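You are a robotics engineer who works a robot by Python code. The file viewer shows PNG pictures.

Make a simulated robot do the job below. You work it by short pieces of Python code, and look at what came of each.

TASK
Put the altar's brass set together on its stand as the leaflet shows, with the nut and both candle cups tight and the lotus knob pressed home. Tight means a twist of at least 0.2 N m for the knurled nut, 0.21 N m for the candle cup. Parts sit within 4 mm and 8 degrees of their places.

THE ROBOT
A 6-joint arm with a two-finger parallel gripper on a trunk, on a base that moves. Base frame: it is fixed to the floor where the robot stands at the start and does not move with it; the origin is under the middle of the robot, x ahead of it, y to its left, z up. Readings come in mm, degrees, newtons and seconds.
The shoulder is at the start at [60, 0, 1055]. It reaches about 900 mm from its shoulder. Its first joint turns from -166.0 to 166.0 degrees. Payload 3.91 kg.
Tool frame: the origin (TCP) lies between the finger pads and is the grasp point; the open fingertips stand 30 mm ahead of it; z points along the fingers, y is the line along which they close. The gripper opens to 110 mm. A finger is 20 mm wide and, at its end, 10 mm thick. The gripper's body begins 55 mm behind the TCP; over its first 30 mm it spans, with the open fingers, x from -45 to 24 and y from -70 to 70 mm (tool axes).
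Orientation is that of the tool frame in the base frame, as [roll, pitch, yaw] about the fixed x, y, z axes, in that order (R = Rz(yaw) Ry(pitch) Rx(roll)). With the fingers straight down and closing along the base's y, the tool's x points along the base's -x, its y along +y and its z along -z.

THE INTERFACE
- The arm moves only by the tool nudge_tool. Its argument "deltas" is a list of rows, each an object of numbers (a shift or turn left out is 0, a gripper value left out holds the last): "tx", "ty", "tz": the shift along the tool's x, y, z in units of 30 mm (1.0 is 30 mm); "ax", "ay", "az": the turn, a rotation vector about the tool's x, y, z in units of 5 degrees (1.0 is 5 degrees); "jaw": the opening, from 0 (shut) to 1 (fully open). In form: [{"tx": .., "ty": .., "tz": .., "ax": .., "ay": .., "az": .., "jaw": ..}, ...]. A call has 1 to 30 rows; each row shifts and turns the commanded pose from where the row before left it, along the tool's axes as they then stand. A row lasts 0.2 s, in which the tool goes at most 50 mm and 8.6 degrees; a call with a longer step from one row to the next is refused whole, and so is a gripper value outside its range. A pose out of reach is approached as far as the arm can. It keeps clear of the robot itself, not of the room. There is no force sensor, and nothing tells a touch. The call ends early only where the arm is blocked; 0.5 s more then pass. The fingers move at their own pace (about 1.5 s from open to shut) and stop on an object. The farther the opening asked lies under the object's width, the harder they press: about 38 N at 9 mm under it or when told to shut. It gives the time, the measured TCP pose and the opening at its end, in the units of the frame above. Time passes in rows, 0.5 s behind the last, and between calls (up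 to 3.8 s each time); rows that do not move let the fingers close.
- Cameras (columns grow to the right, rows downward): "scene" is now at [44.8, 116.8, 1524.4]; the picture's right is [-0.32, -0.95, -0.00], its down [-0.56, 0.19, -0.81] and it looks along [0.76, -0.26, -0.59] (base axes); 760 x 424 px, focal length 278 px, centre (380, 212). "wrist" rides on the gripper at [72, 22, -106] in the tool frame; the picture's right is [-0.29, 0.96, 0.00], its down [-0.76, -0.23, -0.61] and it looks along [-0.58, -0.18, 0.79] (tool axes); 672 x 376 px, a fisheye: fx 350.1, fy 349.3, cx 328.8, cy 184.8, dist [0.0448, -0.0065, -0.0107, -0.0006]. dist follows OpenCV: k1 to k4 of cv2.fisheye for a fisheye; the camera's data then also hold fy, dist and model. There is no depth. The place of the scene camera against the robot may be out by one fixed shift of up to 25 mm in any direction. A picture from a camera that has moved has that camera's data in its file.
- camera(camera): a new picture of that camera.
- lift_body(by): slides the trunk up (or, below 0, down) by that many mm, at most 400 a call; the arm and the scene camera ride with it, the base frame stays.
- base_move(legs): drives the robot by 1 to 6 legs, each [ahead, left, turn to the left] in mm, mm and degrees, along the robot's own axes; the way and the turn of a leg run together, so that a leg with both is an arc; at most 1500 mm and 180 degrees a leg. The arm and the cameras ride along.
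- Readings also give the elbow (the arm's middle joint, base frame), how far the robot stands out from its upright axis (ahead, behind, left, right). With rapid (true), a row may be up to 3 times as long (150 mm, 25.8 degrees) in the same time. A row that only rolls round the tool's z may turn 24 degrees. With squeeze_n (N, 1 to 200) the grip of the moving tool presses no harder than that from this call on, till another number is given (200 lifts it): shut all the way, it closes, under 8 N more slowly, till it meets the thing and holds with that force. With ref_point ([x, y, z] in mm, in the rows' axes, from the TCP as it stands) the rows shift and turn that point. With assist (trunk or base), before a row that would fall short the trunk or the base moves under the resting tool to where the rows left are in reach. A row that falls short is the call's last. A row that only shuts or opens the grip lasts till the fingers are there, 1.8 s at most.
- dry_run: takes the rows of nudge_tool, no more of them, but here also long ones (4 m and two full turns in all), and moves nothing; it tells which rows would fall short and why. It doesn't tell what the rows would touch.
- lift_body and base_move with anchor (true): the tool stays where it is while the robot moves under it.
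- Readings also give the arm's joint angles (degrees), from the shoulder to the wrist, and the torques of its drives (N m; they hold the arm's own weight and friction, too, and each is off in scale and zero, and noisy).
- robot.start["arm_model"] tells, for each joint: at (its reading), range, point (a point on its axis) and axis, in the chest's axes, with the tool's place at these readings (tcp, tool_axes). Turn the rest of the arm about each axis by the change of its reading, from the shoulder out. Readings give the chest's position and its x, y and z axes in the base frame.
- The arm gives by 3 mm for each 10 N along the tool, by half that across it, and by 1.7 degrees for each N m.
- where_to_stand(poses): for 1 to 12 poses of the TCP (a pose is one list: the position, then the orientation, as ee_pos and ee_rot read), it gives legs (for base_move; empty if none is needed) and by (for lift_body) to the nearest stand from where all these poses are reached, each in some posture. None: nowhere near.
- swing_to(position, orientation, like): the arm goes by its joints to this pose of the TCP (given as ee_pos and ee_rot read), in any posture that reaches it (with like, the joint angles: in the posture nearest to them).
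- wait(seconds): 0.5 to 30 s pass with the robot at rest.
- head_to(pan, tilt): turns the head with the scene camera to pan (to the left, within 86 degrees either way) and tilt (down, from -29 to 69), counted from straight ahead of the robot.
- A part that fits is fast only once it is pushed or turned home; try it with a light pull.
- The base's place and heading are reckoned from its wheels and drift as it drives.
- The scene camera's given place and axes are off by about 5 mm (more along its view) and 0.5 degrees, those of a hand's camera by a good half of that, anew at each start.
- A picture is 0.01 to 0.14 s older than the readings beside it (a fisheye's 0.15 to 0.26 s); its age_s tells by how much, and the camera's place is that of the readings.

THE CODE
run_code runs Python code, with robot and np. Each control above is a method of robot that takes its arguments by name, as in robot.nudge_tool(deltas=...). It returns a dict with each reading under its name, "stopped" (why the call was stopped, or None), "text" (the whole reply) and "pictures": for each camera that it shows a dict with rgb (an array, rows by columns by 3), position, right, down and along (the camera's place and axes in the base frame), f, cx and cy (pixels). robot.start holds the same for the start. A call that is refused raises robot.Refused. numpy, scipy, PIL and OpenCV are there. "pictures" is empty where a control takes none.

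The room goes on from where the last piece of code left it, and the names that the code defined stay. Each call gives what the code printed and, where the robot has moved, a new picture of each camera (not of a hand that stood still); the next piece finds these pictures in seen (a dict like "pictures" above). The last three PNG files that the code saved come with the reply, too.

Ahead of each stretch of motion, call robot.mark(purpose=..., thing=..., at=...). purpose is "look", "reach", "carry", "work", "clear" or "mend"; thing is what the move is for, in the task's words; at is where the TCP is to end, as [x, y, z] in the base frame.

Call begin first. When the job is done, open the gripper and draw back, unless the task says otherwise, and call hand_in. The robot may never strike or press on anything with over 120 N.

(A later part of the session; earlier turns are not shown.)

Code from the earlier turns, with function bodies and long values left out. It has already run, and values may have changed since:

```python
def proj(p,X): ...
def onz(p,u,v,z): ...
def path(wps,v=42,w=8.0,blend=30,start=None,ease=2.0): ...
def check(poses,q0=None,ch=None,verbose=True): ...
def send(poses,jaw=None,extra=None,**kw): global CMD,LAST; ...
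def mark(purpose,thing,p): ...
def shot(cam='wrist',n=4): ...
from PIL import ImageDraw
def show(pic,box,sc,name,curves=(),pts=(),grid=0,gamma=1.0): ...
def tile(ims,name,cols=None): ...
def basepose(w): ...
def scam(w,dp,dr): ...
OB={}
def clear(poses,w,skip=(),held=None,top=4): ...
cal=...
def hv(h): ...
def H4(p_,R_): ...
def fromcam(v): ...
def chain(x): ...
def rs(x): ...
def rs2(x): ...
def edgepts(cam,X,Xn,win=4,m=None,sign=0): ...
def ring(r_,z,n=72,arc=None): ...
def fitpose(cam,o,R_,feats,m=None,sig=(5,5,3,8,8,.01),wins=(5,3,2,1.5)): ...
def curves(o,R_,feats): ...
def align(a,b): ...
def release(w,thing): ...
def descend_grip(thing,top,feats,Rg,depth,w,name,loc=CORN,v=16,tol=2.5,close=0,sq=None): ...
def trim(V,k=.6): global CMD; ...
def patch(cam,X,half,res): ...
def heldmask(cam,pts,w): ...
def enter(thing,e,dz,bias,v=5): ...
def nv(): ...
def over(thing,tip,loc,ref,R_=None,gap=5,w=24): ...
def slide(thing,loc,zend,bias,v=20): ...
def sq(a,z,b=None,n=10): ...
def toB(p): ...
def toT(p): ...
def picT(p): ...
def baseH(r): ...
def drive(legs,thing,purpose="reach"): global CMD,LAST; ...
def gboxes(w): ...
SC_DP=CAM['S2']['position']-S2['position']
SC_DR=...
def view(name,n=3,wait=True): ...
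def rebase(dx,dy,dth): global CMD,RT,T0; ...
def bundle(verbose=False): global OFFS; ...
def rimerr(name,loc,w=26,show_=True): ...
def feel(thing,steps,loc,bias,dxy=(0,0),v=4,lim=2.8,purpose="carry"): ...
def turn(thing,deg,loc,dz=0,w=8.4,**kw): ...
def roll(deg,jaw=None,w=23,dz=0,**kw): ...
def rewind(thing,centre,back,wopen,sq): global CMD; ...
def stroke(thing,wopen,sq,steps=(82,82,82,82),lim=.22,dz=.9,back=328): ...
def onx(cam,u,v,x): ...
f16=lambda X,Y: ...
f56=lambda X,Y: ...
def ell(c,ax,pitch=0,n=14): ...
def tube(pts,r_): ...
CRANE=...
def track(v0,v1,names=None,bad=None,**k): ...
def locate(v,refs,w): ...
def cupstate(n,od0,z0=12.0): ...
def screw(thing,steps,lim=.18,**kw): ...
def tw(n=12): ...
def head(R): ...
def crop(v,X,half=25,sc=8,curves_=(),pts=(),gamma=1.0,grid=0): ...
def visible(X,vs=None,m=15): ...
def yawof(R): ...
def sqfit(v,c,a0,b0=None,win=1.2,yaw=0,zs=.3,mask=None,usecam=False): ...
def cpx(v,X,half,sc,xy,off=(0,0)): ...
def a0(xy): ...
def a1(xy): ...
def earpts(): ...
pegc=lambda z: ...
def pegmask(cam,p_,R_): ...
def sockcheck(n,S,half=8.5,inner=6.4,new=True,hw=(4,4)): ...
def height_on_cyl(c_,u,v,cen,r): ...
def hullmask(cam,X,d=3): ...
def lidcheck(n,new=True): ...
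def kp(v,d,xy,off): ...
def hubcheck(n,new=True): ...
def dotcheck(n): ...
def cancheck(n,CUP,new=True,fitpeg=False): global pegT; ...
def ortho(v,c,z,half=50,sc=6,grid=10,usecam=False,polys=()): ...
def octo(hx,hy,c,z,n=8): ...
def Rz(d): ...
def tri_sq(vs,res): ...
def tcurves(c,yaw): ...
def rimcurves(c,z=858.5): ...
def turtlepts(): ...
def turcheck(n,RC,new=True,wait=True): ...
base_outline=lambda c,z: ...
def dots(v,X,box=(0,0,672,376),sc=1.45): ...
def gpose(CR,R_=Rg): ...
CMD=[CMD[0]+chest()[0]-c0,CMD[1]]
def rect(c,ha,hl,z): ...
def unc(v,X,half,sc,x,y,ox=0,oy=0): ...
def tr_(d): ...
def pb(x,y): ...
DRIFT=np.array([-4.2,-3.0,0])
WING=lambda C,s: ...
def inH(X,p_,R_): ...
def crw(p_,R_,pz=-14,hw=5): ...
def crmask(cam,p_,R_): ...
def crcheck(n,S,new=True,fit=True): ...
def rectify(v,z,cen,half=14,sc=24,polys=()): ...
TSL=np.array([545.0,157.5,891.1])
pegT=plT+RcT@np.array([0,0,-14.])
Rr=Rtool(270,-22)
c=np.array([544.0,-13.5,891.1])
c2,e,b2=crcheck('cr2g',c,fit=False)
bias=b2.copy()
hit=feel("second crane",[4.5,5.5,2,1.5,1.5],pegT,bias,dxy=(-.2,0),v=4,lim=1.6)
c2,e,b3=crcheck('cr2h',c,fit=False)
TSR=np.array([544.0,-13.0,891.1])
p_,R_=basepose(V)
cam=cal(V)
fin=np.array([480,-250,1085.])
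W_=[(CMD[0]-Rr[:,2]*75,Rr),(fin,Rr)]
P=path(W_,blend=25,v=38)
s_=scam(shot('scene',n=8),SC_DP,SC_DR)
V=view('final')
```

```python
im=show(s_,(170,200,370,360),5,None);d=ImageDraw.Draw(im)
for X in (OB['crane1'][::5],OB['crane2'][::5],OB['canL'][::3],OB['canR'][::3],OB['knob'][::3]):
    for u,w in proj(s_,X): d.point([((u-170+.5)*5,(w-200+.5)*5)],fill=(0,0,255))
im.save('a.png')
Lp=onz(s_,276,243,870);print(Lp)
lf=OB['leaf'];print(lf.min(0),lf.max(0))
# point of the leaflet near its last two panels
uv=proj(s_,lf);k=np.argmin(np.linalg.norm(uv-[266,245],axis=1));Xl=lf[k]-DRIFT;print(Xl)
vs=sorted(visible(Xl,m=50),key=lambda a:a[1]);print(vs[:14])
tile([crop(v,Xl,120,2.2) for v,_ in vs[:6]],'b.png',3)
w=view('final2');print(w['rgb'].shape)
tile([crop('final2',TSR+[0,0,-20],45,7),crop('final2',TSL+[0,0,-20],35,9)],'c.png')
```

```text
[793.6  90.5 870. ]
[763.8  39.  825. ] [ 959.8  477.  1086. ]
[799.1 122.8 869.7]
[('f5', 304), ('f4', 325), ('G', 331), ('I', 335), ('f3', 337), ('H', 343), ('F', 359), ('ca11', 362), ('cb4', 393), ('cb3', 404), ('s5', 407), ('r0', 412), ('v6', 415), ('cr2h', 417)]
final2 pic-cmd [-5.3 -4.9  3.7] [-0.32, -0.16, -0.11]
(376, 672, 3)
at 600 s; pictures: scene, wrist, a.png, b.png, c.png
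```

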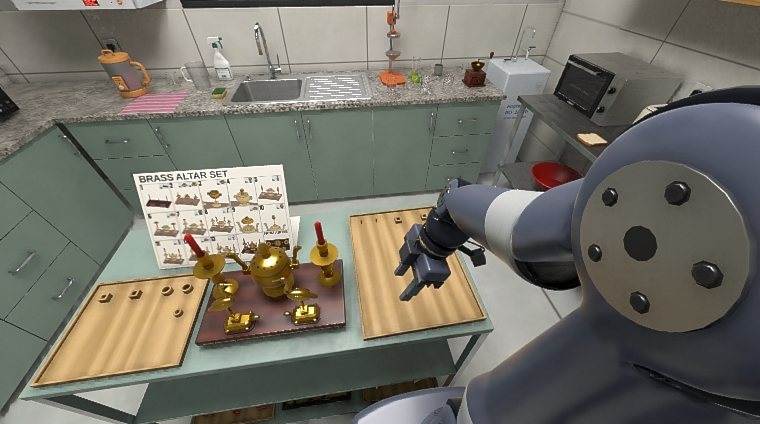

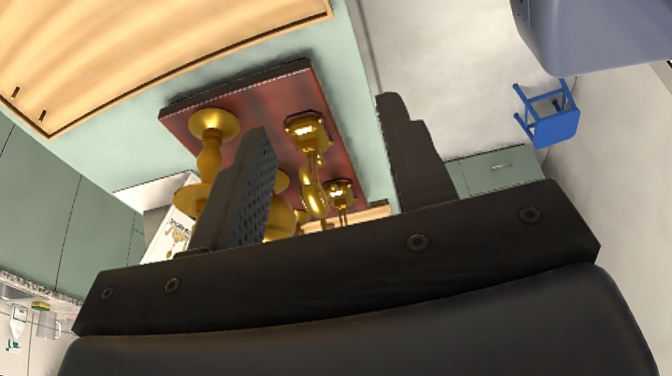

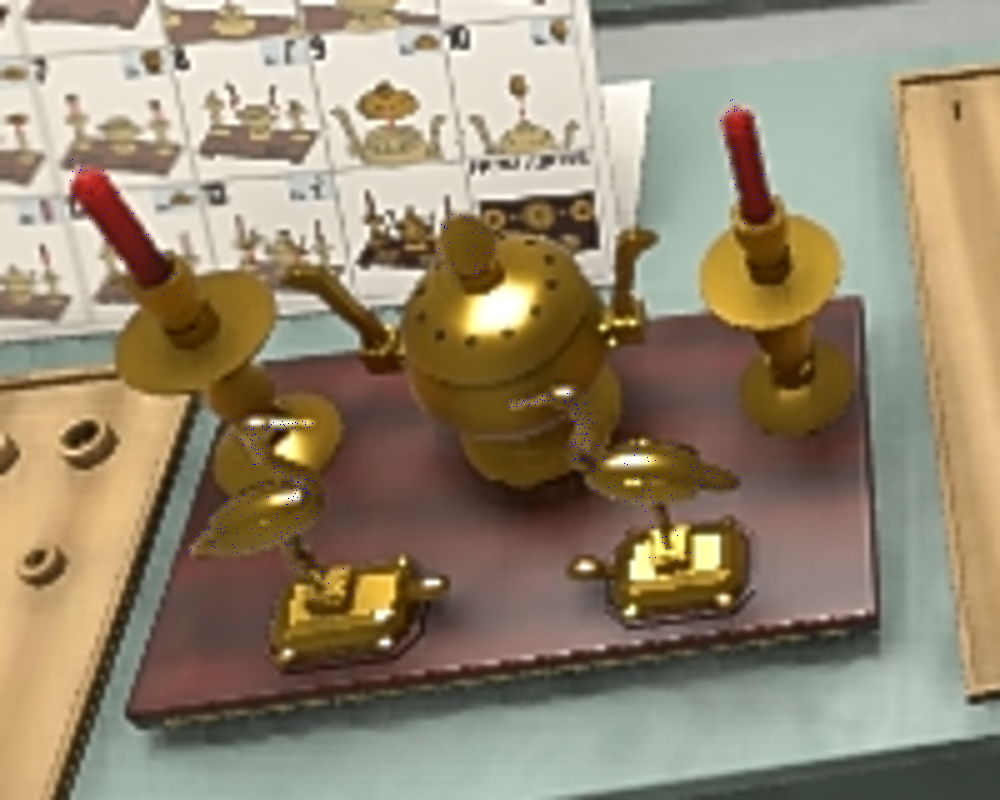

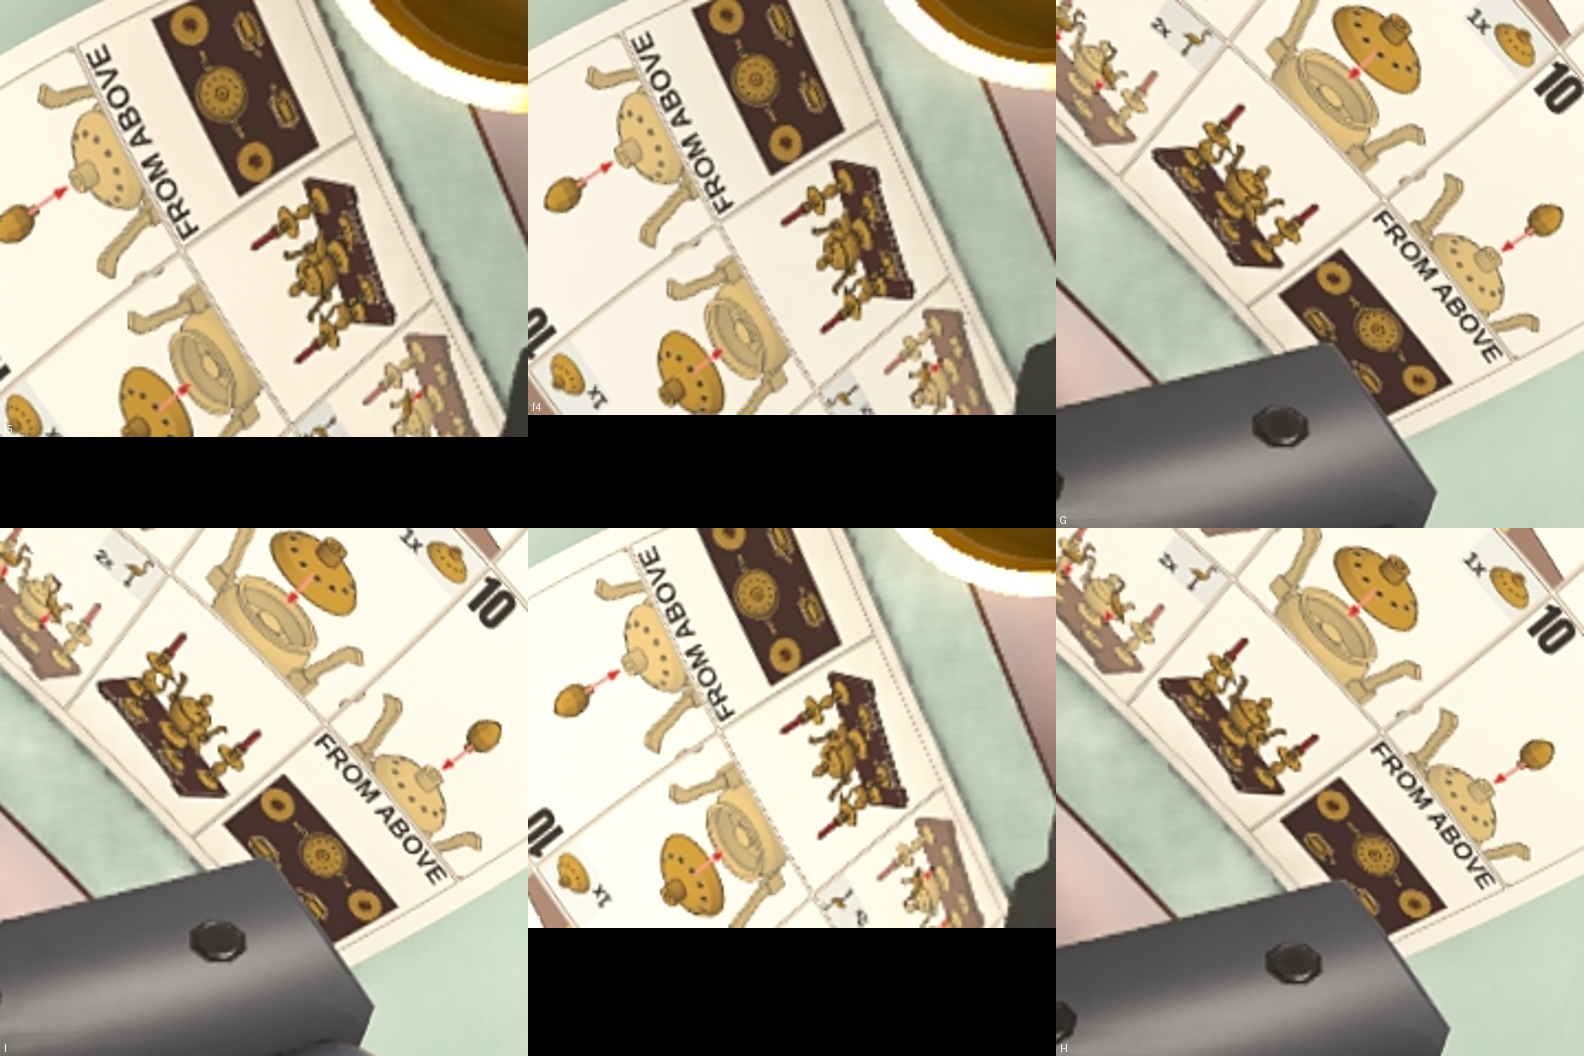

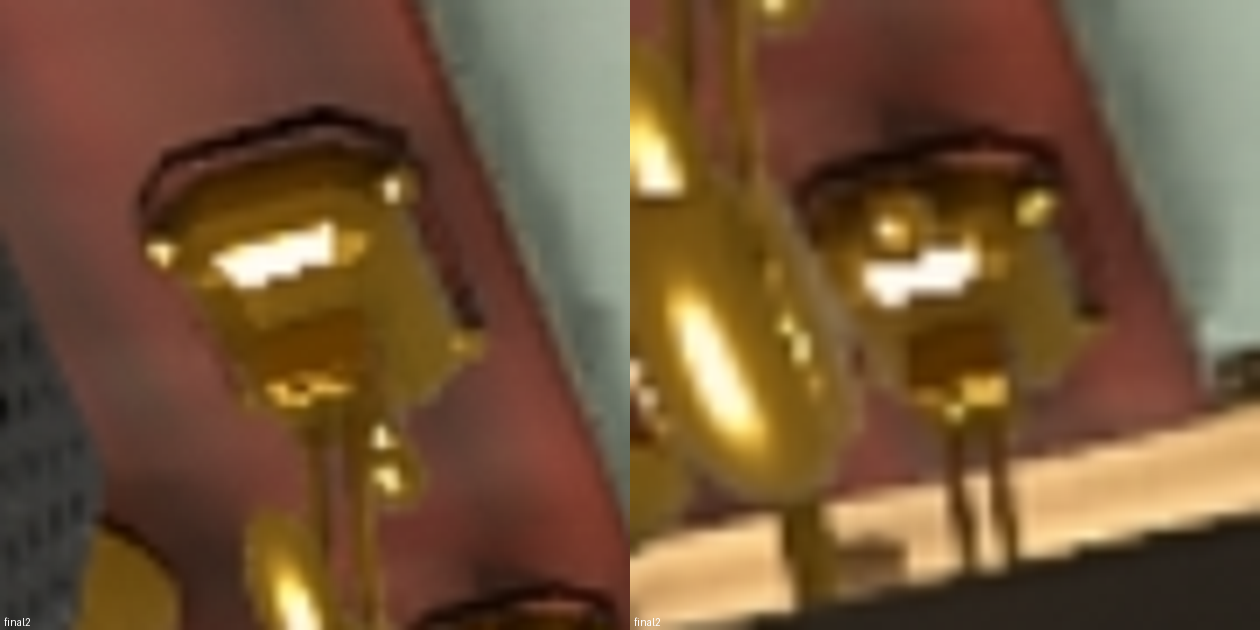

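Request:
hand_in()

```text
Handed in.
```

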